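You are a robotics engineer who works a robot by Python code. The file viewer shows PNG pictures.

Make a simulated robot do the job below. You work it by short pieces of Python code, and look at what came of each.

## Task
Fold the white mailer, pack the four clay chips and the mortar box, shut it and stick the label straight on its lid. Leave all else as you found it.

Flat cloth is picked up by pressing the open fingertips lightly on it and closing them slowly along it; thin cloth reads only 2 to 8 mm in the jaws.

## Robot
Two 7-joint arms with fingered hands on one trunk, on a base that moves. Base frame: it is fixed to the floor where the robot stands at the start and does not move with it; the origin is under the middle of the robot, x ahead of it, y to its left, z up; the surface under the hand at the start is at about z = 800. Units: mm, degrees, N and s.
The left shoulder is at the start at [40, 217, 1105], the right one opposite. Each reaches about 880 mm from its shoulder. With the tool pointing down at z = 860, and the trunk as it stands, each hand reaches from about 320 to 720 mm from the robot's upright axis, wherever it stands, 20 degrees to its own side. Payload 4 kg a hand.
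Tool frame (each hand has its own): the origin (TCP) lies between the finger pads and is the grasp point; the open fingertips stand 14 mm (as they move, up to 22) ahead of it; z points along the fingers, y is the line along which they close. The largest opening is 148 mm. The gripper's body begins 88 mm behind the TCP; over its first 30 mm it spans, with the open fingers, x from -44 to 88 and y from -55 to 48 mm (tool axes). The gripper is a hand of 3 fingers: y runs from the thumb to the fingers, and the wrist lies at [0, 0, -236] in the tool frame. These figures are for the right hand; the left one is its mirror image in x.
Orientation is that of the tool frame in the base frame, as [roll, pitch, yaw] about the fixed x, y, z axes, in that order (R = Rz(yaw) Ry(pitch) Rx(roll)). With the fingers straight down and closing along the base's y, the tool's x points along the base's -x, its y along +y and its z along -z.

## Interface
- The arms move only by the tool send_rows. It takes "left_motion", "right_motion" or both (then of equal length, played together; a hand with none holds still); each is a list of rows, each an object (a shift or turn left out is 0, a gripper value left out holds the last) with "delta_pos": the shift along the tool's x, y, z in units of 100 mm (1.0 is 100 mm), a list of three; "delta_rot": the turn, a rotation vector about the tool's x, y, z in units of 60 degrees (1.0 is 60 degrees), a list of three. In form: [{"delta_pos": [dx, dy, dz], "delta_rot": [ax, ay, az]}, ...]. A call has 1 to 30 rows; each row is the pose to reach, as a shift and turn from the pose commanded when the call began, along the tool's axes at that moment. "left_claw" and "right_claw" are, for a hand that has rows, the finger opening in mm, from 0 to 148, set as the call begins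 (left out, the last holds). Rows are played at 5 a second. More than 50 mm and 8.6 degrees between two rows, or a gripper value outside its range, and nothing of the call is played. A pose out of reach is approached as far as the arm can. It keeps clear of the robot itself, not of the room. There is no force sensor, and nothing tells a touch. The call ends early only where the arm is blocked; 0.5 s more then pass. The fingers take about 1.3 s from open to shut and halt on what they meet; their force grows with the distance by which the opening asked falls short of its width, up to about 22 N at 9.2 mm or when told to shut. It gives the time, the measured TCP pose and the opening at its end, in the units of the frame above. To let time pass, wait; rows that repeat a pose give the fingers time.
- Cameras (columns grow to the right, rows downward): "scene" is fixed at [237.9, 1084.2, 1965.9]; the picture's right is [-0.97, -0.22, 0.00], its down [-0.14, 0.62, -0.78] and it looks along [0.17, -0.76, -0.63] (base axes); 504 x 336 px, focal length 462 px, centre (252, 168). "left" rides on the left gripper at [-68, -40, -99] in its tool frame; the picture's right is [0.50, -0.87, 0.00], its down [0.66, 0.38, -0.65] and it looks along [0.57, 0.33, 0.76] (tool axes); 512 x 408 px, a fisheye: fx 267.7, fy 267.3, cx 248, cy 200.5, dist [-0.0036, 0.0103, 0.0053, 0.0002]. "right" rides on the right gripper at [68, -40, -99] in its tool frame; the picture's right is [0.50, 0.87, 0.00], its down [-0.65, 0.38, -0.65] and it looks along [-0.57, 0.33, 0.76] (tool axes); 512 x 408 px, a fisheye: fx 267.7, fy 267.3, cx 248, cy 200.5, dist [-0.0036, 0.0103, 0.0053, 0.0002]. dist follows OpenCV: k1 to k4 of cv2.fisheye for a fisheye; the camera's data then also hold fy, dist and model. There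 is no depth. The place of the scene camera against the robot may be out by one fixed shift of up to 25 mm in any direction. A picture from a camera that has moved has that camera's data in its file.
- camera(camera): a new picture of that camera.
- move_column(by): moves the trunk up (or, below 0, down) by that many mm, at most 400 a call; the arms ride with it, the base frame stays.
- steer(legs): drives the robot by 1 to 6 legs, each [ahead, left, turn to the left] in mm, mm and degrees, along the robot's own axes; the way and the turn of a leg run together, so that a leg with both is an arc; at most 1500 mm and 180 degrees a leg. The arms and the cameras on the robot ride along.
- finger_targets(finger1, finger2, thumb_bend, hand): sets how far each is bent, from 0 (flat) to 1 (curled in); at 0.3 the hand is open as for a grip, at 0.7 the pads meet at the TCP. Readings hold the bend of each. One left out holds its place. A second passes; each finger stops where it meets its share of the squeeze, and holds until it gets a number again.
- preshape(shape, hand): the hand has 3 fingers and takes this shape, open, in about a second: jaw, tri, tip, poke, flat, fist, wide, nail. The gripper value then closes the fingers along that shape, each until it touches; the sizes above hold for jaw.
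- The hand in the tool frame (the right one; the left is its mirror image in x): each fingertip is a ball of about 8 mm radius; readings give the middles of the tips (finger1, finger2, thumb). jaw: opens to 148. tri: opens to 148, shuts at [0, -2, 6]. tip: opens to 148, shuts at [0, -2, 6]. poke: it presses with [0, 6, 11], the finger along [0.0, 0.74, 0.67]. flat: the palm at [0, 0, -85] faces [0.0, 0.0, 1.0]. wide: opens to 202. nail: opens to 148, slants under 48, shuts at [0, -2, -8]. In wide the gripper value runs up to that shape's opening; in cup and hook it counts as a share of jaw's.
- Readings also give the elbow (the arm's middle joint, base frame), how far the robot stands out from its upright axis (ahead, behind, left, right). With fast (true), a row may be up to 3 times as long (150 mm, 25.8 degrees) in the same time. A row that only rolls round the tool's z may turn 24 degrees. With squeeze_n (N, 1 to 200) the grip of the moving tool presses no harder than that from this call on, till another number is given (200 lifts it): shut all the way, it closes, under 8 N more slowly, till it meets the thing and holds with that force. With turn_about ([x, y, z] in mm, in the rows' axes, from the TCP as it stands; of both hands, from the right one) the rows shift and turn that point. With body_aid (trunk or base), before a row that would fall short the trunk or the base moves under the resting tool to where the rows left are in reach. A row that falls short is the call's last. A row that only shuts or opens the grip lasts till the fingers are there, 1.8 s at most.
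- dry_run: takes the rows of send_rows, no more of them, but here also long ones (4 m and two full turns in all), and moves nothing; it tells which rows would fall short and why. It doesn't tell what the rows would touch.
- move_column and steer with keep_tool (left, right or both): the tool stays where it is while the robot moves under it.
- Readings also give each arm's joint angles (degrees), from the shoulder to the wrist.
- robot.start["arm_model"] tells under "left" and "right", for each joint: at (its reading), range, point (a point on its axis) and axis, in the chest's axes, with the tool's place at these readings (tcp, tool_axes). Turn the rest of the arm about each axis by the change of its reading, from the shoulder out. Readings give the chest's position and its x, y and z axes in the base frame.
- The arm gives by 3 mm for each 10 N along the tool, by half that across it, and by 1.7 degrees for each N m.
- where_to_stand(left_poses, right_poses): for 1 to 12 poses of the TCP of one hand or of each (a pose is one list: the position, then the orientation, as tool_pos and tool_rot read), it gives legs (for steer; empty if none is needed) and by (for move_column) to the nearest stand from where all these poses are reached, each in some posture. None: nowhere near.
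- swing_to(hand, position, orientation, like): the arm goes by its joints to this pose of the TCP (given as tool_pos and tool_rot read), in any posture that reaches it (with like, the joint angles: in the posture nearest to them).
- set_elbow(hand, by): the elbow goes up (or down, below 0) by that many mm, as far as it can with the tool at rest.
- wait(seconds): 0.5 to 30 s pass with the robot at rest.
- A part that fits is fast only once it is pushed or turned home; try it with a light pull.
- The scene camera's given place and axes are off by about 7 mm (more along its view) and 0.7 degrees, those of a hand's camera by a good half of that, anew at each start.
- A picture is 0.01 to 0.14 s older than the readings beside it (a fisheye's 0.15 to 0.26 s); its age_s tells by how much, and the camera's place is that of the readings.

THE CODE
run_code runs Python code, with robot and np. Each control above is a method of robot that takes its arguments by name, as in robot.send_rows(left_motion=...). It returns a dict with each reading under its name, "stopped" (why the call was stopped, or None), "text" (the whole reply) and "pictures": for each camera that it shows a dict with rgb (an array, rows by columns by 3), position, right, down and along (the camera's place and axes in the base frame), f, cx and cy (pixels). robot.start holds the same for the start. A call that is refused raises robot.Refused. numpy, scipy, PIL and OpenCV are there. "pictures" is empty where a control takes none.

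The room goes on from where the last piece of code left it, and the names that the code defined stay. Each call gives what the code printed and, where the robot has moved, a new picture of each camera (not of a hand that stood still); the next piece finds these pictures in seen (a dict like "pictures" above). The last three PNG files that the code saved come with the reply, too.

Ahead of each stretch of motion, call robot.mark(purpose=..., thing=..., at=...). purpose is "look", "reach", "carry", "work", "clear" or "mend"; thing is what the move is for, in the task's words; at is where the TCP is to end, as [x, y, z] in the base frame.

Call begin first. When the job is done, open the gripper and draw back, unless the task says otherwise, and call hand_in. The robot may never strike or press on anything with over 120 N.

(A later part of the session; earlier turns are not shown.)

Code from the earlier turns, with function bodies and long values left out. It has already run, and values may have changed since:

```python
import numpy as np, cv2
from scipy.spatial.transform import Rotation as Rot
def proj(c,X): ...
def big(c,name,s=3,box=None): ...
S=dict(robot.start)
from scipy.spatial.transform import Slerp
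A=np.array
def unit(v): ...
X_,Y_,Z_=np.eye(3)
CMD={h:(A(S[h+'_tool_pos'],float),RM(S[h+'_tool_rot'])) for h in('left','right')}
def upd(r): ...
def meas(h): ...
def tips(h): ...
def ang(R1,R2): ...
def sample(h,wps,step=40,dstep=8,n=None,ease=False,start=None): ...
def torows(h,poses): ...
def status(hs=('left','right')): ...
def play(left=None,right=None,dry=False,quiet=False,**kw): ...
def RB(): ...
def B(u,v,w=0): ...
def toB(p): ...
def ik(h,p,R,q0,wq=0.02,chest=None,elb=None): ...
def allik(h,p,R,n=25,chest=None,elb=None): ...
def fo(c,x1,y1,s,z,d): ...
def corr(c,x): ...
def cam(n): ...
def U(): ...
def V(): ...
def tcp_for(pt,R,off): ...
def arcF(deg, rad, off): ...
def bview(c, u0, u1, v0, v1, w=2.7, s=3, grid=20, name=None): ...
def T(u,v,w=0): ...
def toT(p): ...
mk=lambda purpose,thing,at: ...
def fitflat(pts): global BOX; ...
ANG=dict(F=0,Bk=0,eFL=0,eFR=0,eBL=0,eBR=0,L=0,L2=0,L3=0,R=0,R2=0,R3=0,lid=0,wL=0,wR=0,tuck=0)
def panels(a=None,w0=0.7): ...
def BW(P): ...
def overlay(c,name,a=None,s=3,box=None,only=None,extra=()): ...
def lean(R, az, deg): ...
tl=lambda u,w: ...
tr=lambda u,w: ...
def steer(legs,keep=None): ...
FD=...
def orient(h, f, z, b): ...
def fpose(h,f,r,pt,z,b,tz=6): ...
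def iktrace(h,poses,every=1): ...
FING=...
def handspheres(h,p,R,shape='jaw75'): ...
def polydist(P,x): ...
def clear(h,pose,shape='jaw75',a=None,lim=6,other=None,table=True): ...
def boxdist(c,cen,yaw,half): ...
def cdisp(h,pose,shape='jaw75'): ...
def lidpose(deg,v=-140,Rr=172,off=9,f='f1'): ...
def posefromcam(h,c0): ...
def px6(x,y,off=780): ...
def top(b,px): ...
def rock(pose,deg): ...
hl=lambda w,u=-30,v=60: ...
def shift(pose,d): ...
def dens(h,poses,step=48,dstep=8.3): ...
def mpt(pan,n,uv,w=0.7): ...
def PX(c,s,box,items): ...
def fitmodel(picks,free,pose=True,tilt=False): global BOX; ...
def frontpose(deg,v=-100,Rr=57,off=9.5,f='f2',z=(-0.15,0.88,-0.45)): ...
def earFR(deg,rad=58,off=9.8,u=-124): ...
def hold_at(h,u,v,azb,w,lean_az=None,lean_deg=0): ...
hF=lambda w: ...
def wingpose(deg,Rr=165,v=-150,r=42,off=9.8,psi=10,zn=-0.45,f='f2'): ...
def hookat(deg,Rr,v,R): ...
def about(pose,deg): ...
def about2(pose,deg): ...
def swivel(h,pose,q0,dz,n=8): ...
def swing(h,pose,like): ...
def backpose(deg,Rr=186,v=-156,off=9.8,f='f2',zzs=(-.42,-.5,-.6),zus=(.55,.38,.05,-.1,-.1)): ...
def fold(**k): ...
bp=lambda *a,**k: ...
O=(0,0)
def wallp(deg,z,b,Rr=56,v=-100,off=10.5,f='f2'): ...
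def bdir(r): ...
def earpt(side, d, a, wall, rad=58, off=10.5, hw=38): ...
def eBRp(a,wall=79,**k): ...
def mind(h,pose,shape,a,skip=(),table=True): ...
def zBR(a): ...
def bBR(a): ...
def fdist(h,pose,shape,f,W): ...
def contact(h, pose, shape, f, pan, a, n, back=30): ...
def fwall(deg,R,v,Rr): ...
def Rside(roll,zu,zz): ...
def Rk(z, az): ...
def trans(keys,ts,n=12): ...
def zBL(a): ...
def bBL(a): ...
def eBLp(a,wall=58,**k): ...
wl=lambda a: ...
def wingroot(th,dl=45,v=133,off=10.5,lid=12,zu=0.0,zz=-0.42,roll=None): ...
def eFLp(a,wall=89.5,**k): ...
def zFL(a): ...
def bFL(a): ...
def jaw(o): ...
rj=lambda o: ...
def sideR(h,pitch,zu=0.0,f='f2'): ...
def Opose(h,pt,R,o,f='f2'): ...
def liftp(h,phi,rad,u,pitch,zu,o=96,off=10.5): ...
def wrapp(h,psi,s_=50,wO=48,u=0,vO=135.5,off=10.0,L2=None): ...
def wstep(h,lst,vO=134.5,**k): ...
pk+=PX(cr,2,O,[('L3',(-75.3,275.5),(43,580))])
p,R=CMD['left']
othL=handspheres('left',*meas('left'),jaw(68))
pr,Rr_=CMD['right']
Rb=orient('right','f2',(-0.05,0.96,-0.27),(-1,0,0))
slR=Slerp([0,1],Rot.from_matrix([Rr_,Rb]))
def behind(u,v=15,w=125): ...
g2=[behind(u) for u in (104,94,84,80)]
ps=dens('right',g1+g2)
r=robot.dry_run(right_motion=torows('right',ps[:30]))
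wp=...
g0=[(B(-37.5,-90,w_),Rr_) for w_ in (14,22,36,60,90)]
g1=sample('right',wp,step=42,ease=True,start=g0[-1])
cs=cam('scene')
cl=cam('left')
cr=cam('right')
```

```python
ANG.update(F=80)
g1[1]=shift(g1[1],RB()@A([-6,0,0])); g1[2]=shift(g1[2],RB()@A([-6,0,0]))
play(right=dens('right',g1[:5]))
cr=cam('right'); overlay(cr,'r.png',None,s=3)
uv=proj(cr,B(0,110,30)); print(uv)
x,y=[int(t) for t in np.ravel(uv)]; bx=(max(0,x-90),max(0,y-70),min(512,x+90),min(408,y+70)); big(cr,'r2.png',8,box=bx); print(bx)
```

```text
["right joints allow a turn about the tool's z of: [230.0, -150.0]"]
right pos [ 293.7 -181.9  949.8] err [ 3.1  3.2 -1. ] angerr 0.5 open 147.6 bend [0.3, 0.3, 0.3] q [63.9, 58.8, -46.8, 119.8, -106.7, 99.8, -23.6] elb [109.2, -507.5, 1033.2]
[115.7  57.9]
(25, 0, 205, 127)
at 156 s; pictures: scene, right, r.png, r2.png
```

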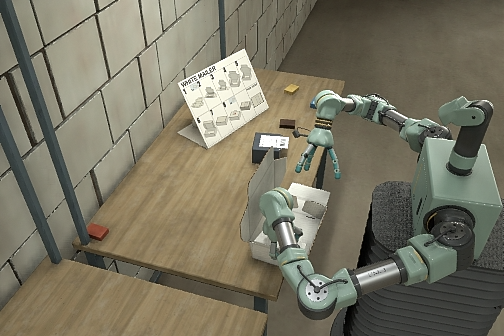

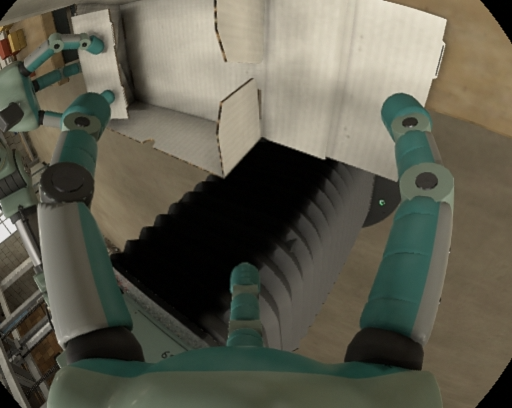

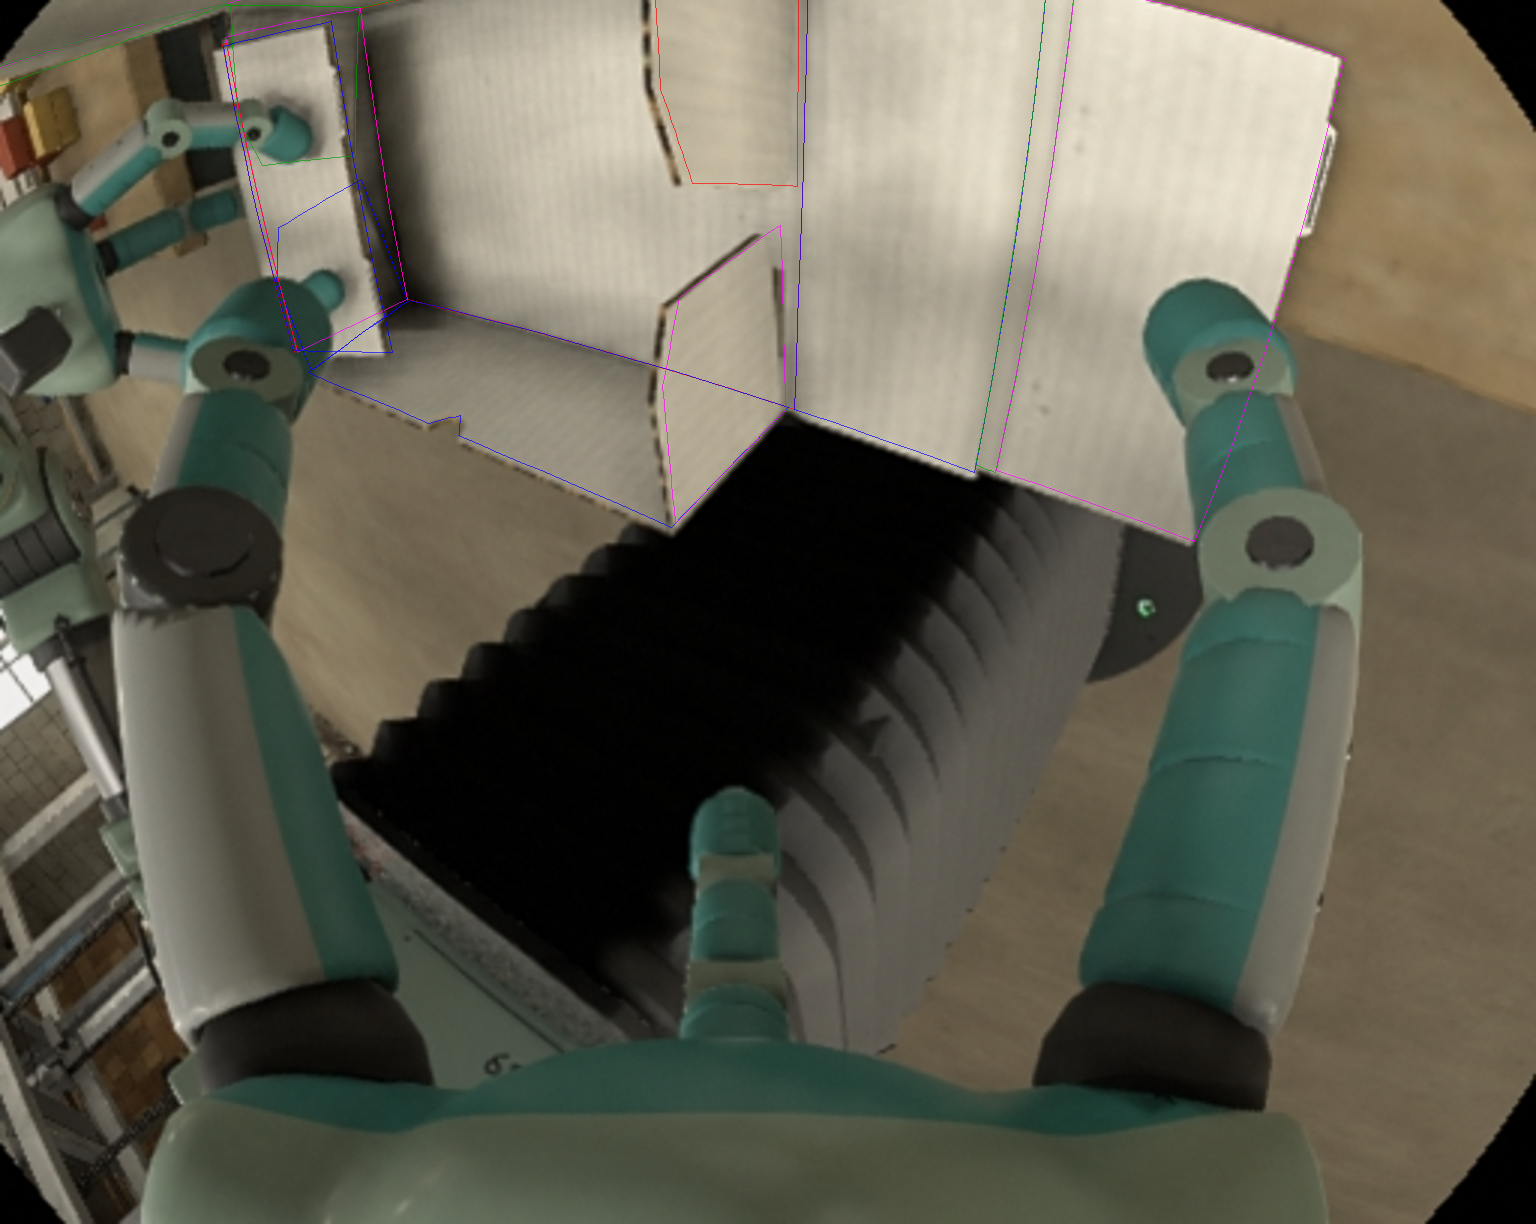

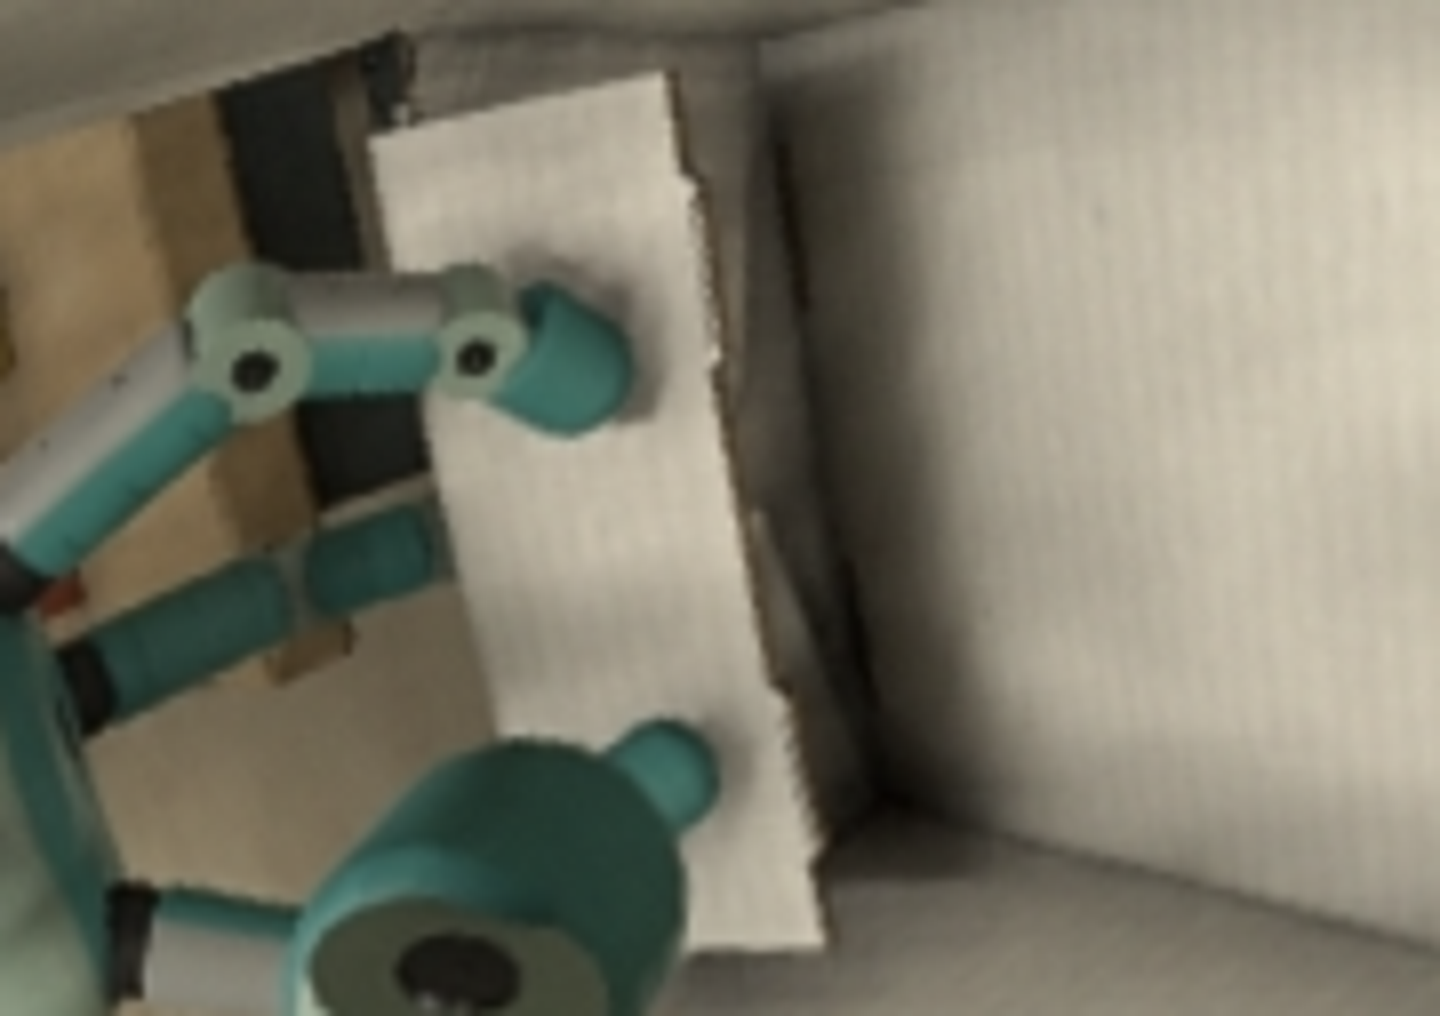

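```python
ANG.update(L2=15,L3=91,Bk=78,F=80,lid=11)
def barp(o,w,v=-113,u=0,pitch=13,h='right'):
    s=1 if h=='left' else -1; p=np.radians(pitch)
    R=orient(h,'th',(0,-s*np.cos(p),-np.sin(p)),(0,0,1))
    return (B(u,v,w)-R@A([0,rj(o)/2,6]),R)
othL=handspheres('left',*meas('left'),jaw(68))
for o,w,a in [(90,100,{}),(90,87,{}),(68,78,dict(Bk=90,F=90))]:
    p=barp(o,w); print(o,w,np.round(toB(p[0])),clear('right',p,jaw(o),a,lim=14,other=othL))
print([np.round(toB(p[0]+p[1]@(unit(FD['right']['f1'])*r_+Z_*z_)),1) for r_,z_ in FING[jaw(68)]])
g1=sample('right',[(B(-5,-165,150),barp(90,100)[1]),barp(90,98)],step=40,ease=True)
for q in g1: print(np.round(toB(q[0])),clear('right',q,jaw(90),lim=12,other=othL),'|',clear('right',q,jaw(148),lim=8))
ps=dens('right',g1+[barp(90,87),barp(68,72)]); iktrace('right',ps,3)
r=robot.dry_run(right_motion=torows('right',ps[:30])); print(r['text'][:400])
```

```text
90 100 [  -0. -113.  127.] cam/wR:11
90 87 [  -0. -113.  114.] f12/eBR:3 f22/eFR:4 f11/eBR:7 f2tip/eFR:8 f1tip/eBR:11 f21/eFR:11 cam/wR:11
68 78 [  -0. -114.  100.] f12/eBR:1 f22/eFR:1 f11/eBR:5 f2tip/eFR:7 f21/eFR:8 f1tip/eBR:10 f11/wR:12
[array([  30.3, -203.8,  102.5]), array([  55.9, -163.6,   78. ]), array([  44.3, -132.1,   77.6]), array([  36. , -113. ,   78.1])]
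[ -20. -203.  151.]  | 
[ -17. -197.  151.]  | 
[ -15. -190.  151.]  | 
[ -12. -184.  150.]  | 
[ -10. -178.  150.]  | 
[  -7. -171.  150.]  | 
[  -5. -163.  149.]  | f1tip/wR:7
[  -1. -127.  132.]  | 
[  -0. -113.  125.] cam/wR:11 | f22/eFR:4 f12/eBR:4 f2tip/eFR:5 f1tip/eBR:5
0 e0.0 [  60.    60.1  -44.5  119.1 -103.9   95.1  -27.6] elb [  95.3 -512.3 1026.3] wr [ -14.  -350.3  334.9]
3 e0.0 [ 41.4  61.6 -32.4 118.7 -90.6  73.6 -44.9] elb [  54.6 -519.8  983.5] wr [ -19.  -383.5  275.6]
6 e0.0 [ 27.4  53.7 -22.4 112.1 -76.8  66.9 -73.7] elb [  39.6 -493.8  920. ] wr [  -4.8 -392.4  202. ]
9 e0.0 [ 28.8  46.8 -28.6 110.8 -83.4  62.8 -71.2] elb [  59.9 -462.7  892.2] wr [  -0.  -342.5  167. ]
10 e0.0 [ 26.8  46.2 -28.9 109.  -82.9  62.7 -74.8] elb [  53.6 -459.8  884.6] wr [  -0.  -343.7  146.7]
every row is in reach
right fingertips at the last pose, as now bent (base frame): [[398.0, -110.0, 854.0], [258.0, -86.0, 854.0], [332.0, -71.0, 973.0]]
at 156 s; pictures: scene
```

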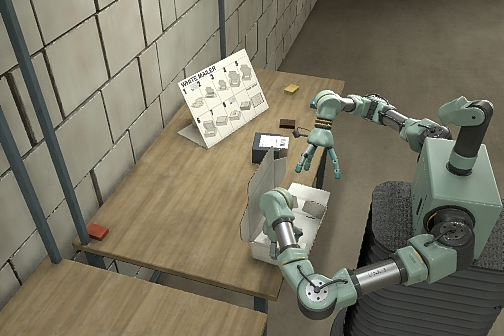

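```python
pa=barp(78,90,pitch=15)
g1=sample('right',[(B(-5,-165,148),pa[1]),shift(pa,(0,0,8)),pa],step=40,ease=True)
mk('reach','right ears of the mailer',pa[0])
play(right=dens('right',g1),right_claw=78)
cs=cam('scene'); cr=cam('right')
overlay(cs,'s.png',None,7,box=(200,150,360,330)); overlay(cr,'r.png',None,s=3)
print(np.round([toB(t) for t in tips('right')],1))
```

```text
["right joints allow a turn about the tool's z of: [330.0, -100.0]"]
right pos [328.7 -92.9 912.5] err [ 1.6  2.4 -1.6] angerr 0.3 open 77.4 bend [0.49, 0.49, 0.49] q [31.3, 48.6, -31.6, 112.7, -84.5, 60.7, -67.5] elb [67.4, -471.4, 902.9]
[[  42.1 -110.8   87.5]
 [ -39.3 -109.6   88.6]
 [   1.5  -92.4  156.2]]
at 158 s; pictures: scene, right, s.png, r.png
```

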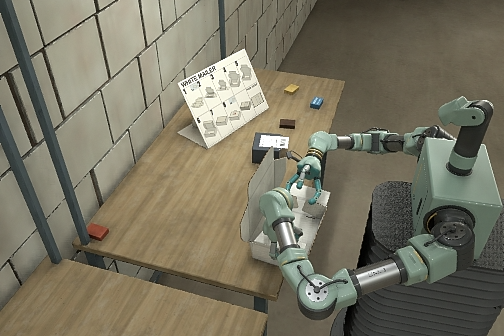

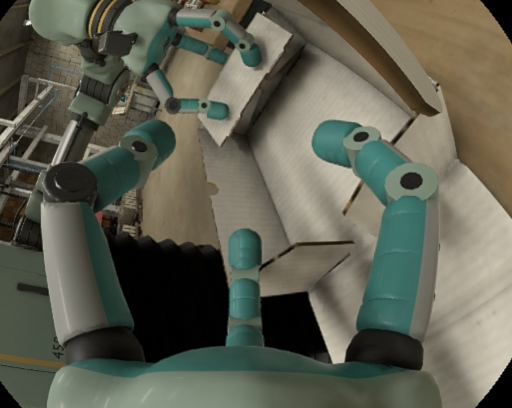

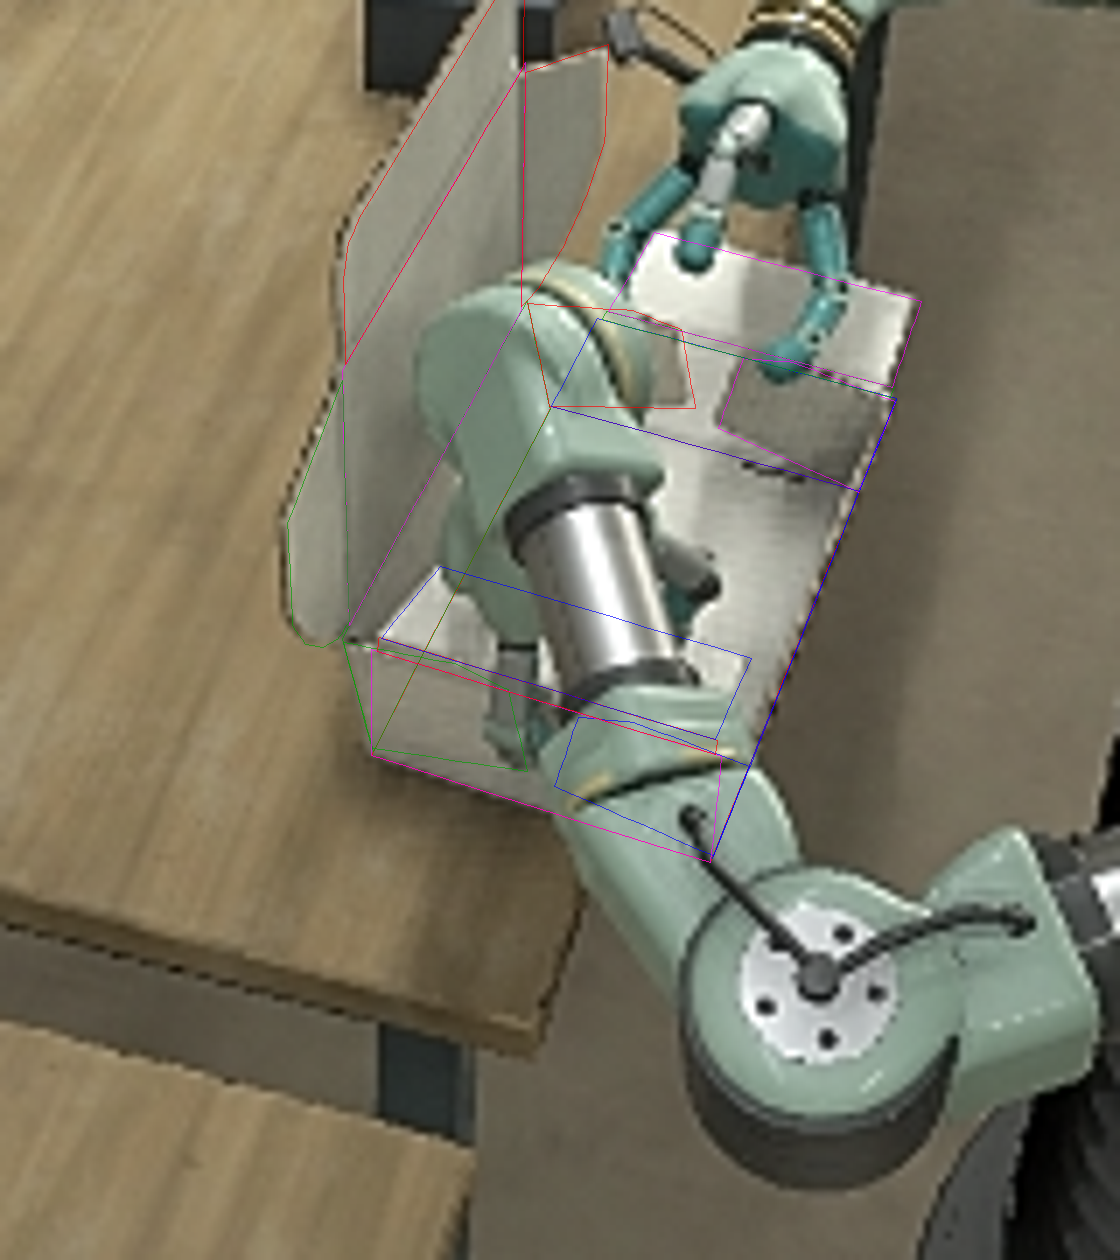

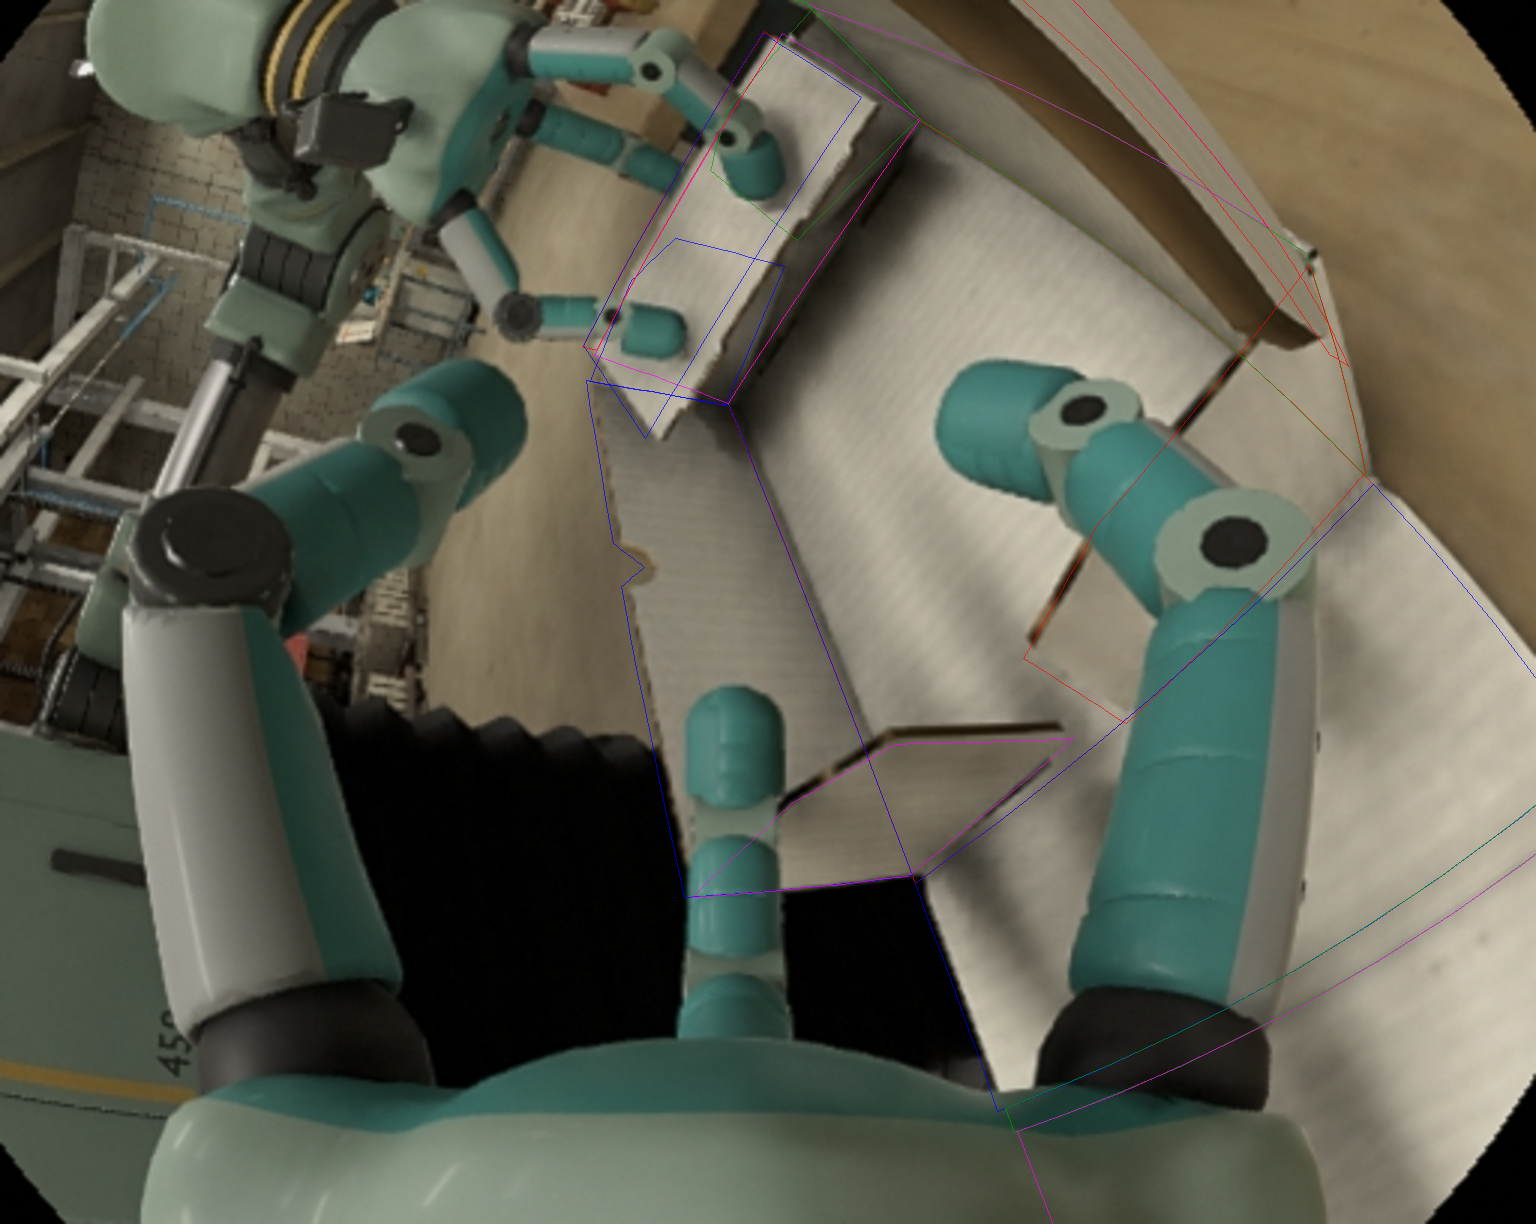

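```python
pl,Rl=CMD['left']
mk('work','front and back walls of the mailer',barp(58,72,pitch=15)[0])
play(left=[(pl+A([0,0,3]),Rl),(pl+A([0,0,6]),Rl)],right=[barp(78,86,pitch=15),barp(78,82,pitch=15)],quiet=True)
play(right=[barp(68,78,pitch=15),barp(60,73,pitch=15)],right_claw=60)
status(['left'])
cs=cam('scene'); cr=cam('right'); cl=cam('left')
a=dict(F=89,Bk=89)
overlay(cs,'s.png',a,7,box=(200,150,360,330)); overlay(cr,'r.png',a,s=3); overlay(cl,'l.png',a,s=2)
print(np.round([toB(t) for t in tips('right')],1))
```

```text
["right joints allow a turn about the tool's z of: [330.0, -100.0]"]
right pos [327.7 -95.6 892.6] err [ 0.8  0.9 -0.2] angerr 0.3 open 39.6 bend [0.65, 0.65, 0.52] q [28.9, 48.3, -31.8, 111.5, -84.1, 60.2, -70.8] elb [60.7, -467.5, 894.9]
left pos [362.1 110.  874.7] err [ 0.8 -0.2  4.4] angerr 0.4 open 68.3 bend [0.54, 0.52, 0.5] q [76.3, 32.9, -69.7, 101.4, -128.0, 112.4, -129.9] elb [225.7, 401.7, 1040.2]
[[  21.9 -121.2   82.7]
 [ -20.9 -121.    82.3]
 [   0.3 -108.3  120.8]]
at 161 s; pictures: scene, right, s.png, r.png, l.png
```

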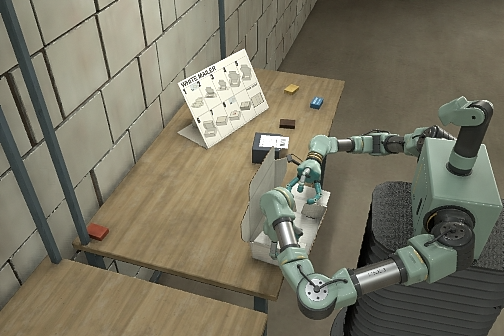

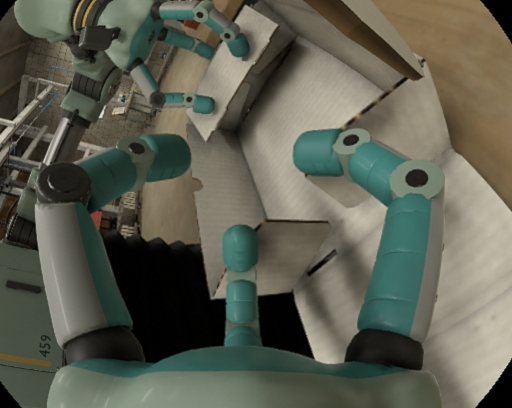

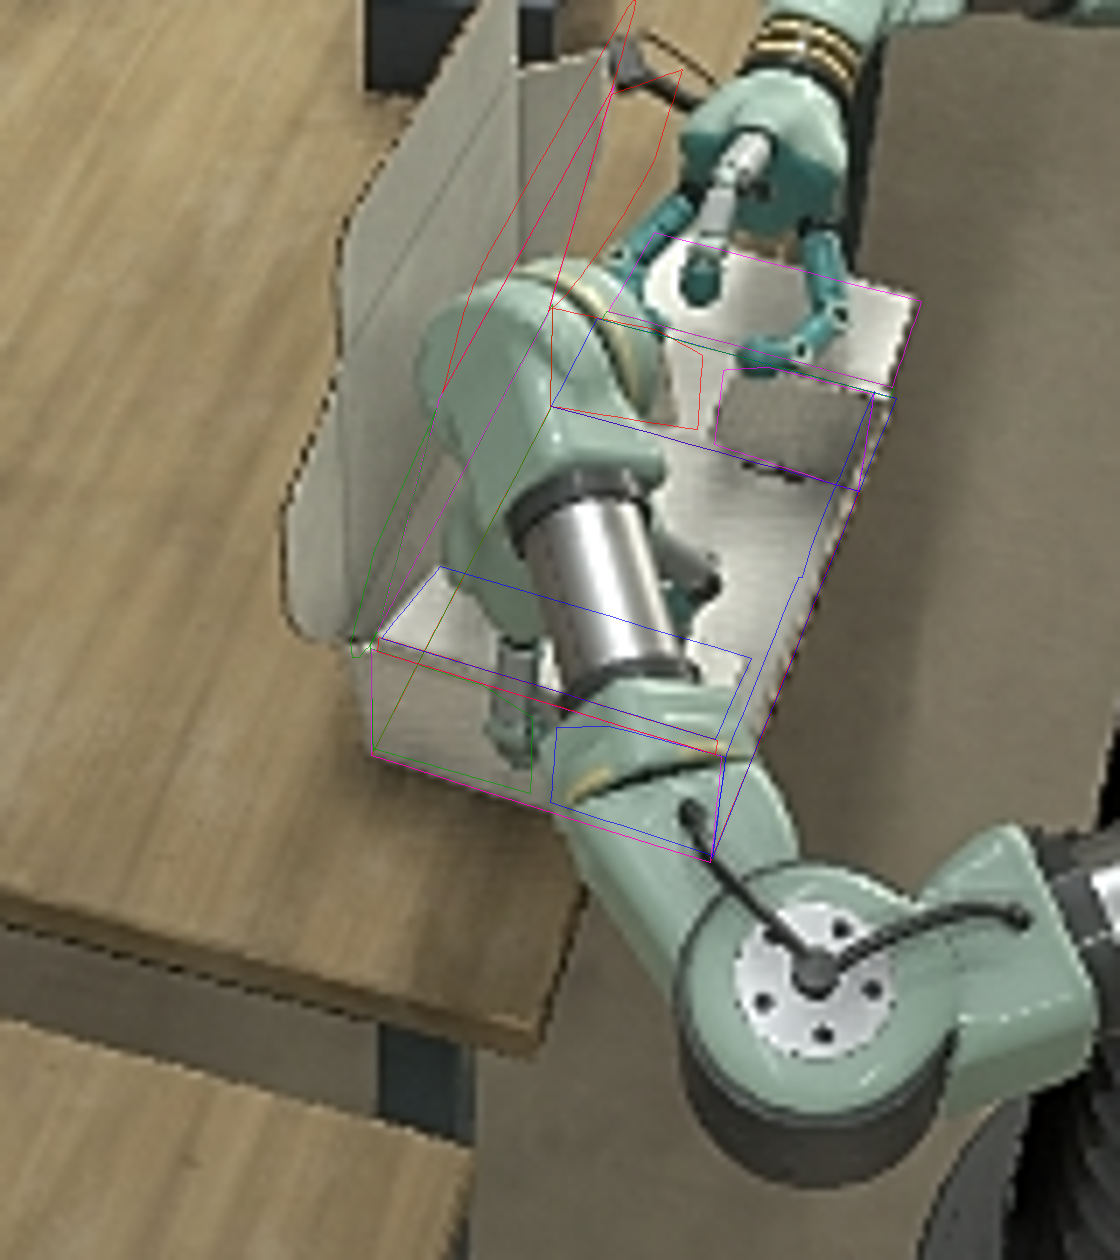

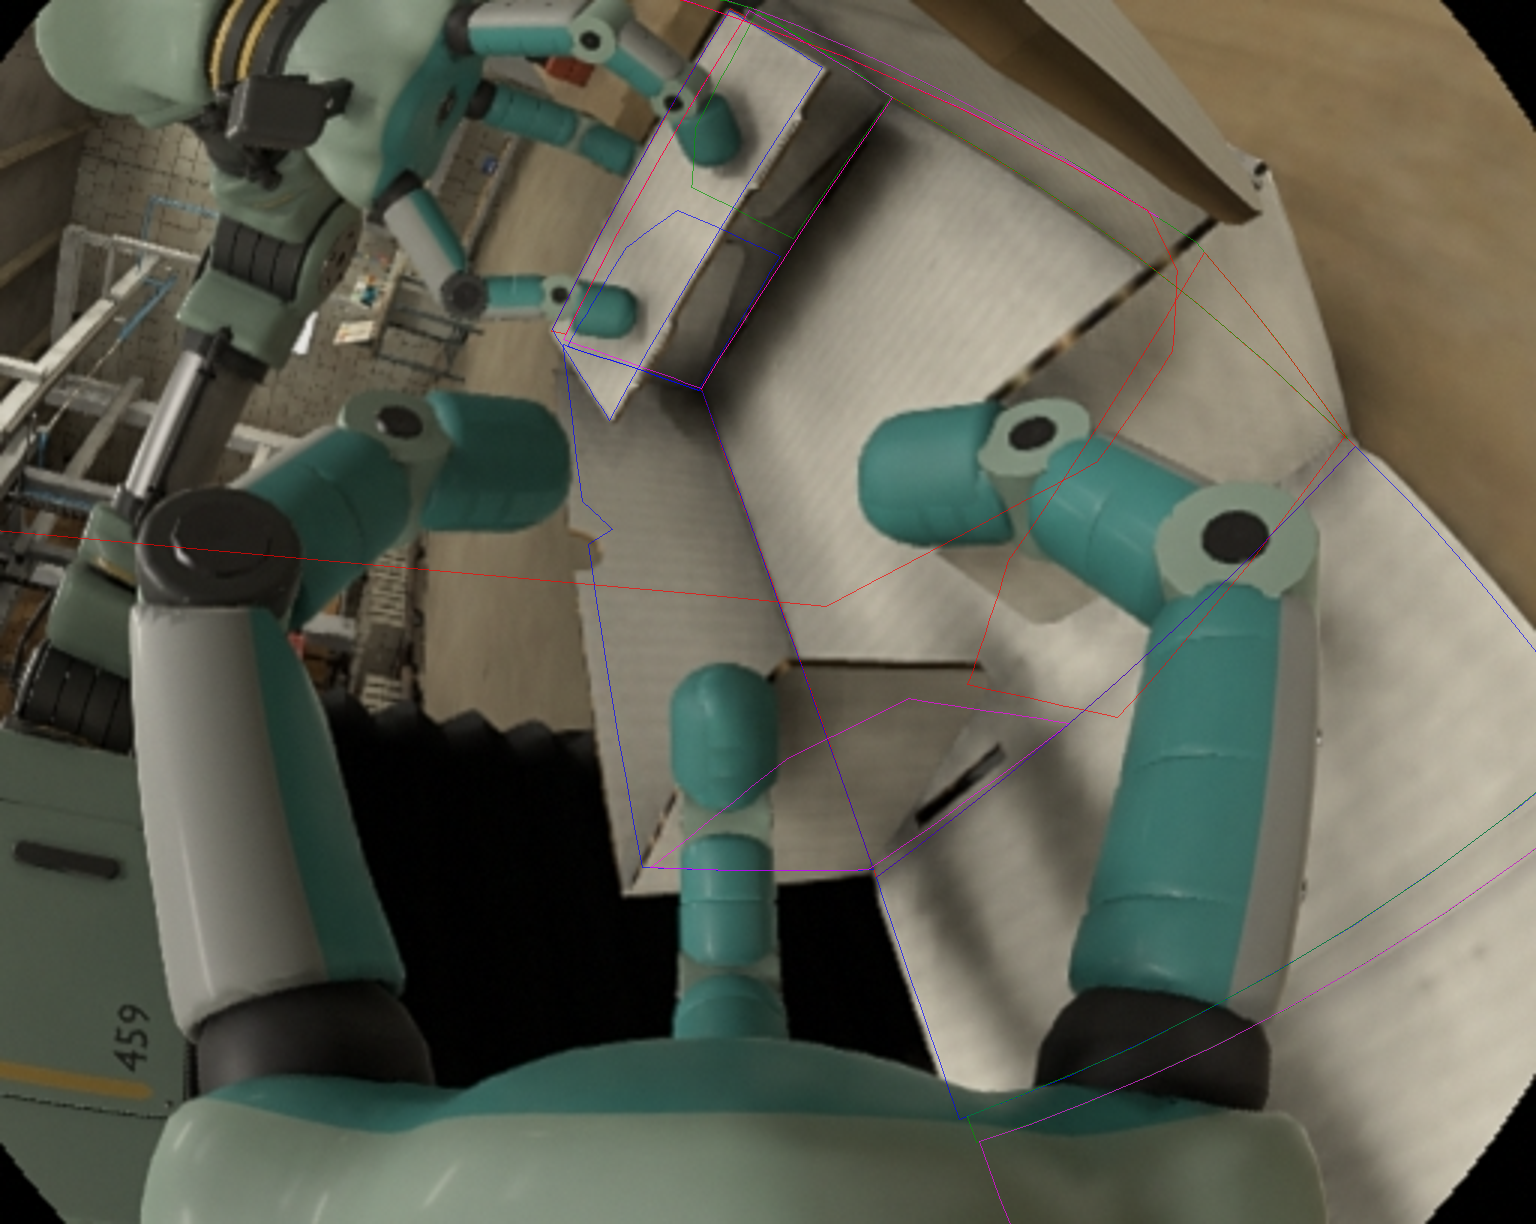

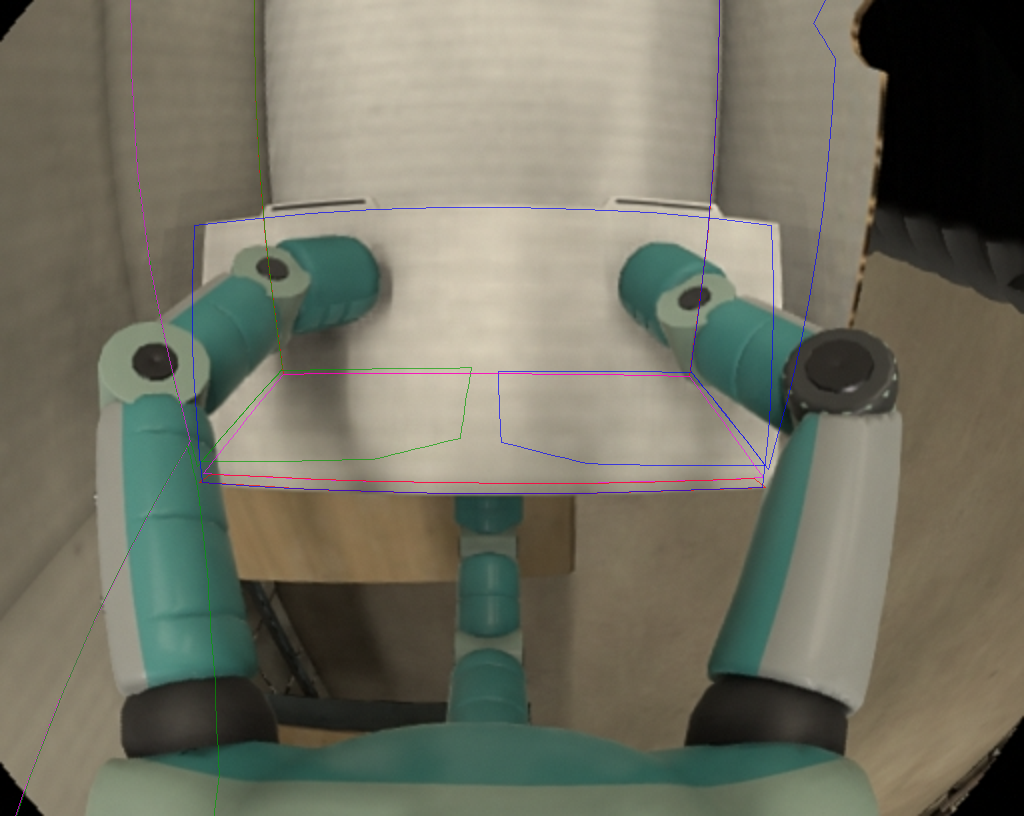

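```python
Rtop=orient('right','f2',(-0.04,0,-1),(-1,0,0))
slR=Slerp([0,1],Rot.from_matrix([CMD['right'][1],Rtop])); print(ang(CMD['right'][1],Rtop))
wp=[(B(-12,-125,145),CMD['right'][1]),(B(-38,-125,160),slR(0.4).as_matrix()),(B(-42,-100,125),slR(0.85).as_matrix()),(B(-40,-91,100),Rtop)]
g1=sample('right',wp,step=40,ease=True)
for q in g1: print(np.round(toB(q[0])),clear('right',q,'jaw148',lim=10,other=othL))
ps=dens('right',g1)
r=robot.dry_run(right_motion=torows('right',ps[:30])); print(r['text'][:200])
```

```text
80.53825718945694
[  -5. -119.  115.] f2tip/eFR:-7 f12/eBR:-7 f1tip/eBR:-6 f22/eFR:-4 f2tip/F:9
[ -13. -125.  146.] 
[ -19. -125.  149.] 
[ -25. -125.  153.] 
[ -31. -125.  156.] 
[ -38. -125.  160.] 
[ -39. -120.  153.] 
[ -40. -115.  146.] 
[ -40. -110.  138.] 
[ -41. -104.  131.] 
[-42. -99. 122.] 
[-41. -93. 106.] 
[-40. -91. 100.] 
every row is in reach
right fingertips at the last pose, as now bent (base frame): [[305.0, -100.0, 901.0], [257.0, -58.0, 903.0], [317.0, -36.0, 901.0]]
at 162 s; pictures: scene
```

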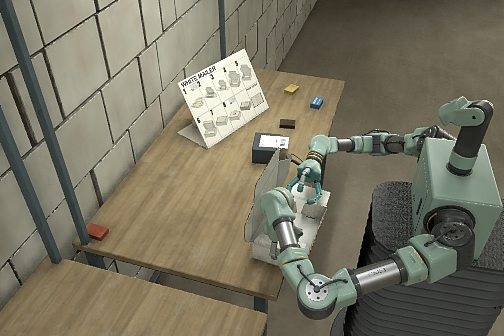

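```python
mk('mend','front wall of the mailer',B(-36,-91,16))
play(right=dens('right',g1[:2]),quiet=True)
play(right=dens('right',g1[2:]),right_claw=148,quiet=True)
r=upd(robot.finger_targets(finger1=0.3,finger2=0.17,thumb_bend=0.3,hand='right')); print(r['stopped'])
status(['right']); print(S['right_fingertips'],S['right_shape'])
cr=cam('right'); overlay(cr,'r.png',None,s=2)
```

```text
None
right pos [292.9 -64.9 899. ] err [ 1.7  2.4 -1. ] angerr 0.4 open 127.0 bend [0.3, 0.17, 0.29] q [87.3, 25.9, -80.5, 113.3, -129.0, 122.0, -4.6] elb [253.3, -339.8, 1095.2]
[[71.1, 41.3, 5.8], [-83.4, 48.8, -1.7], [-0.4, -81.7, 5.8]] fingers
at 168 s; pictures: scene, right, r.png
```

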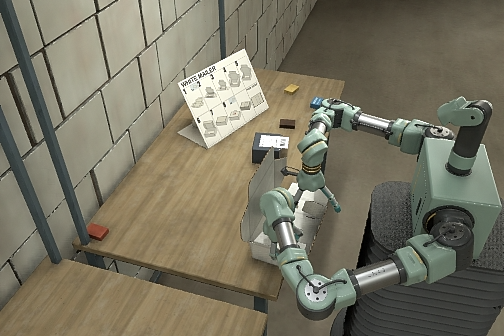

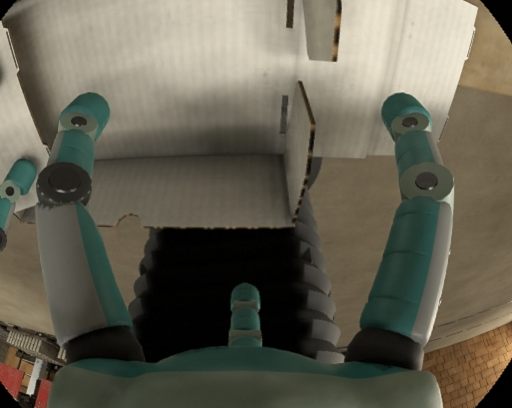

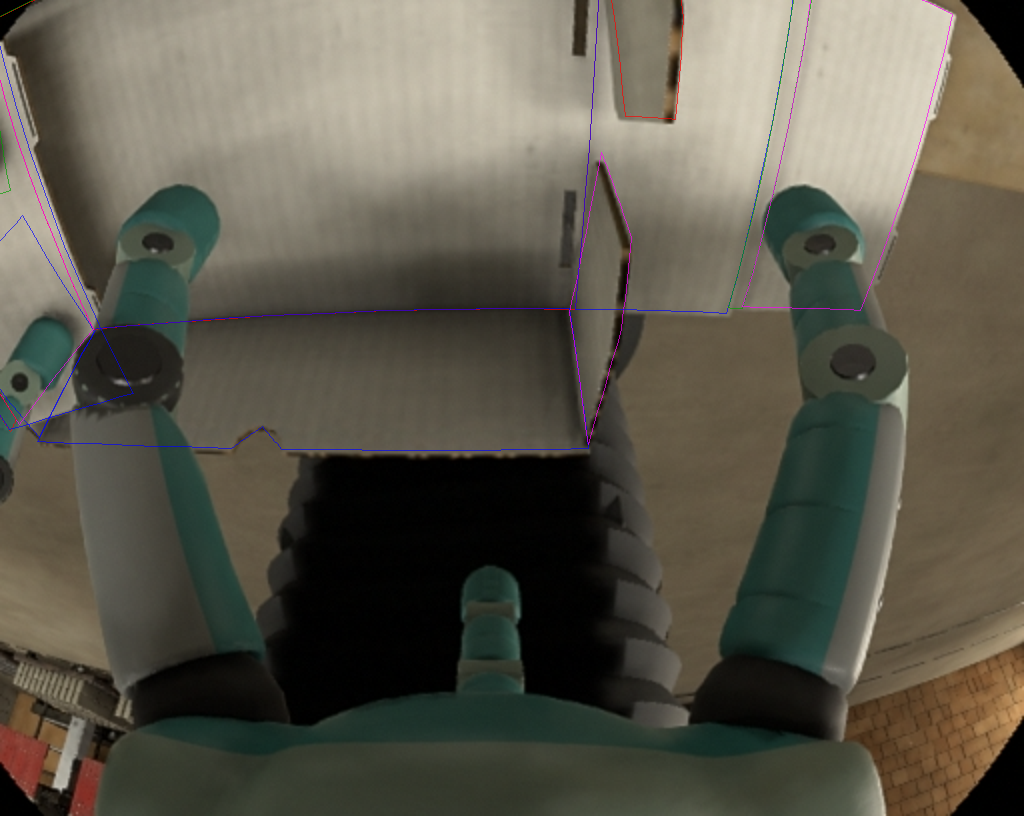

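```python
c=[(B(-42.5,-91.5,w_),Rtop) for w_ in (70,42,26,17,10,4)]
play(right=dens('right',c))
print(S['right_fingertips'],S['right_shape'],np.round([toB(t) for t in tips('right')],1))
cr=cam('right'); overlay(cr,'r.png',None,s=2)
```

```text
["right joints allow a turn about the tool's z of: [190.0, -190.0]"]
right pos [290.3 -64.5 816.6] err [ 1.6  2.9 12.6] angerr 1.6 open 128.1 bend [0.29, 0.18, 0.22] q [77.3, 26.4, -84.3, 113.9, -138.1, 115.4, -1.8] elb [244.7, -340.9, 1034.9]
[[72.4, 42.1, 6.8], [-83.7, 47.6, -2.0], [0.4, -82.0, 7.3]] fingers [[  -0.3 -161.2    8.9]
 [-137.6  -87.2   19.9]
 [   0.3  -17.8    9.2]]
at 169 s; pictures: scene, right, r.png
```

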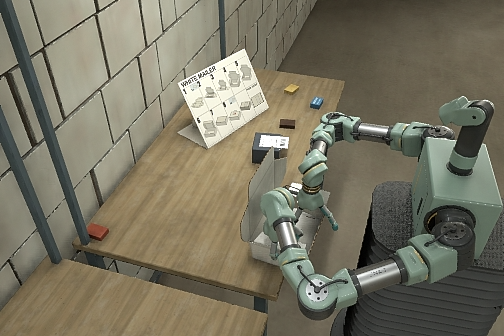

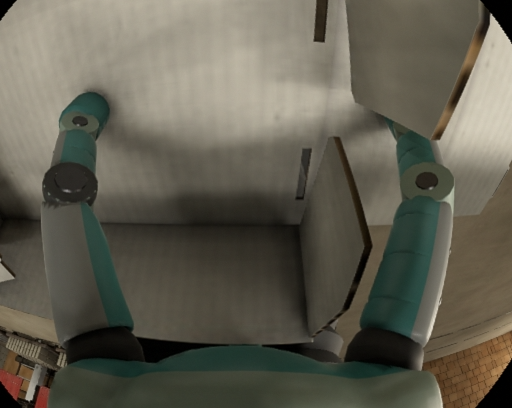

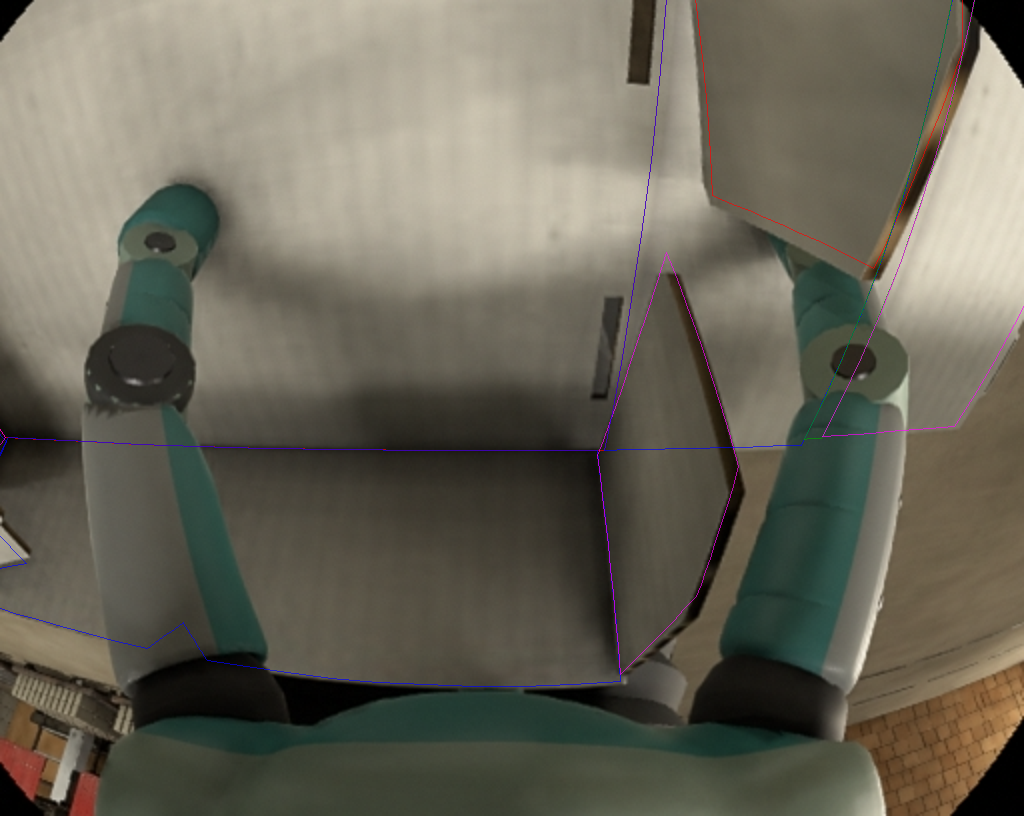

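```python
mk('work','front wall of the mailer',CMD['right'][0])
r=upd(robot.finger_targets(finger2=0.38,hand='right')); print(r['stopped'])
status(); print(S['right_fingertips'])
cr=cam('right'); cl=cam('left'); a=dict(F=88)
overlay(cr,'r.png',a,s=3); overlay(cl,'l.png',a,s=2)
```

```text
None
left pos [361.2 111.1 873.9] err [-0.1  0.9  3.6] angerr 0.4 open 67.9 bend [0.52, 0.52, 0.51] q [76.0, 32.9, -69.8, 101.1, -128.1, 112.0, -130.1] elb [227.4, 401.8, 1038.1]
right pos [289.6 -63.4 814.9] err [ 0.9  4.  10.9] angerr 1.4 open 129.1 bend [0.29, 0.26, 0.28] q [77.4, 26.3, -84.4, 113.8, -138.0, 115.5, -1.9] elb [247.9, -341.9, 1035.1]
[[72.4, 42.1, 6.8], [-75.8, 44.3, 2.8], [0.4, -82.9, 6.0]]
at 171 s; pictures: scene, r.png, l.png
```

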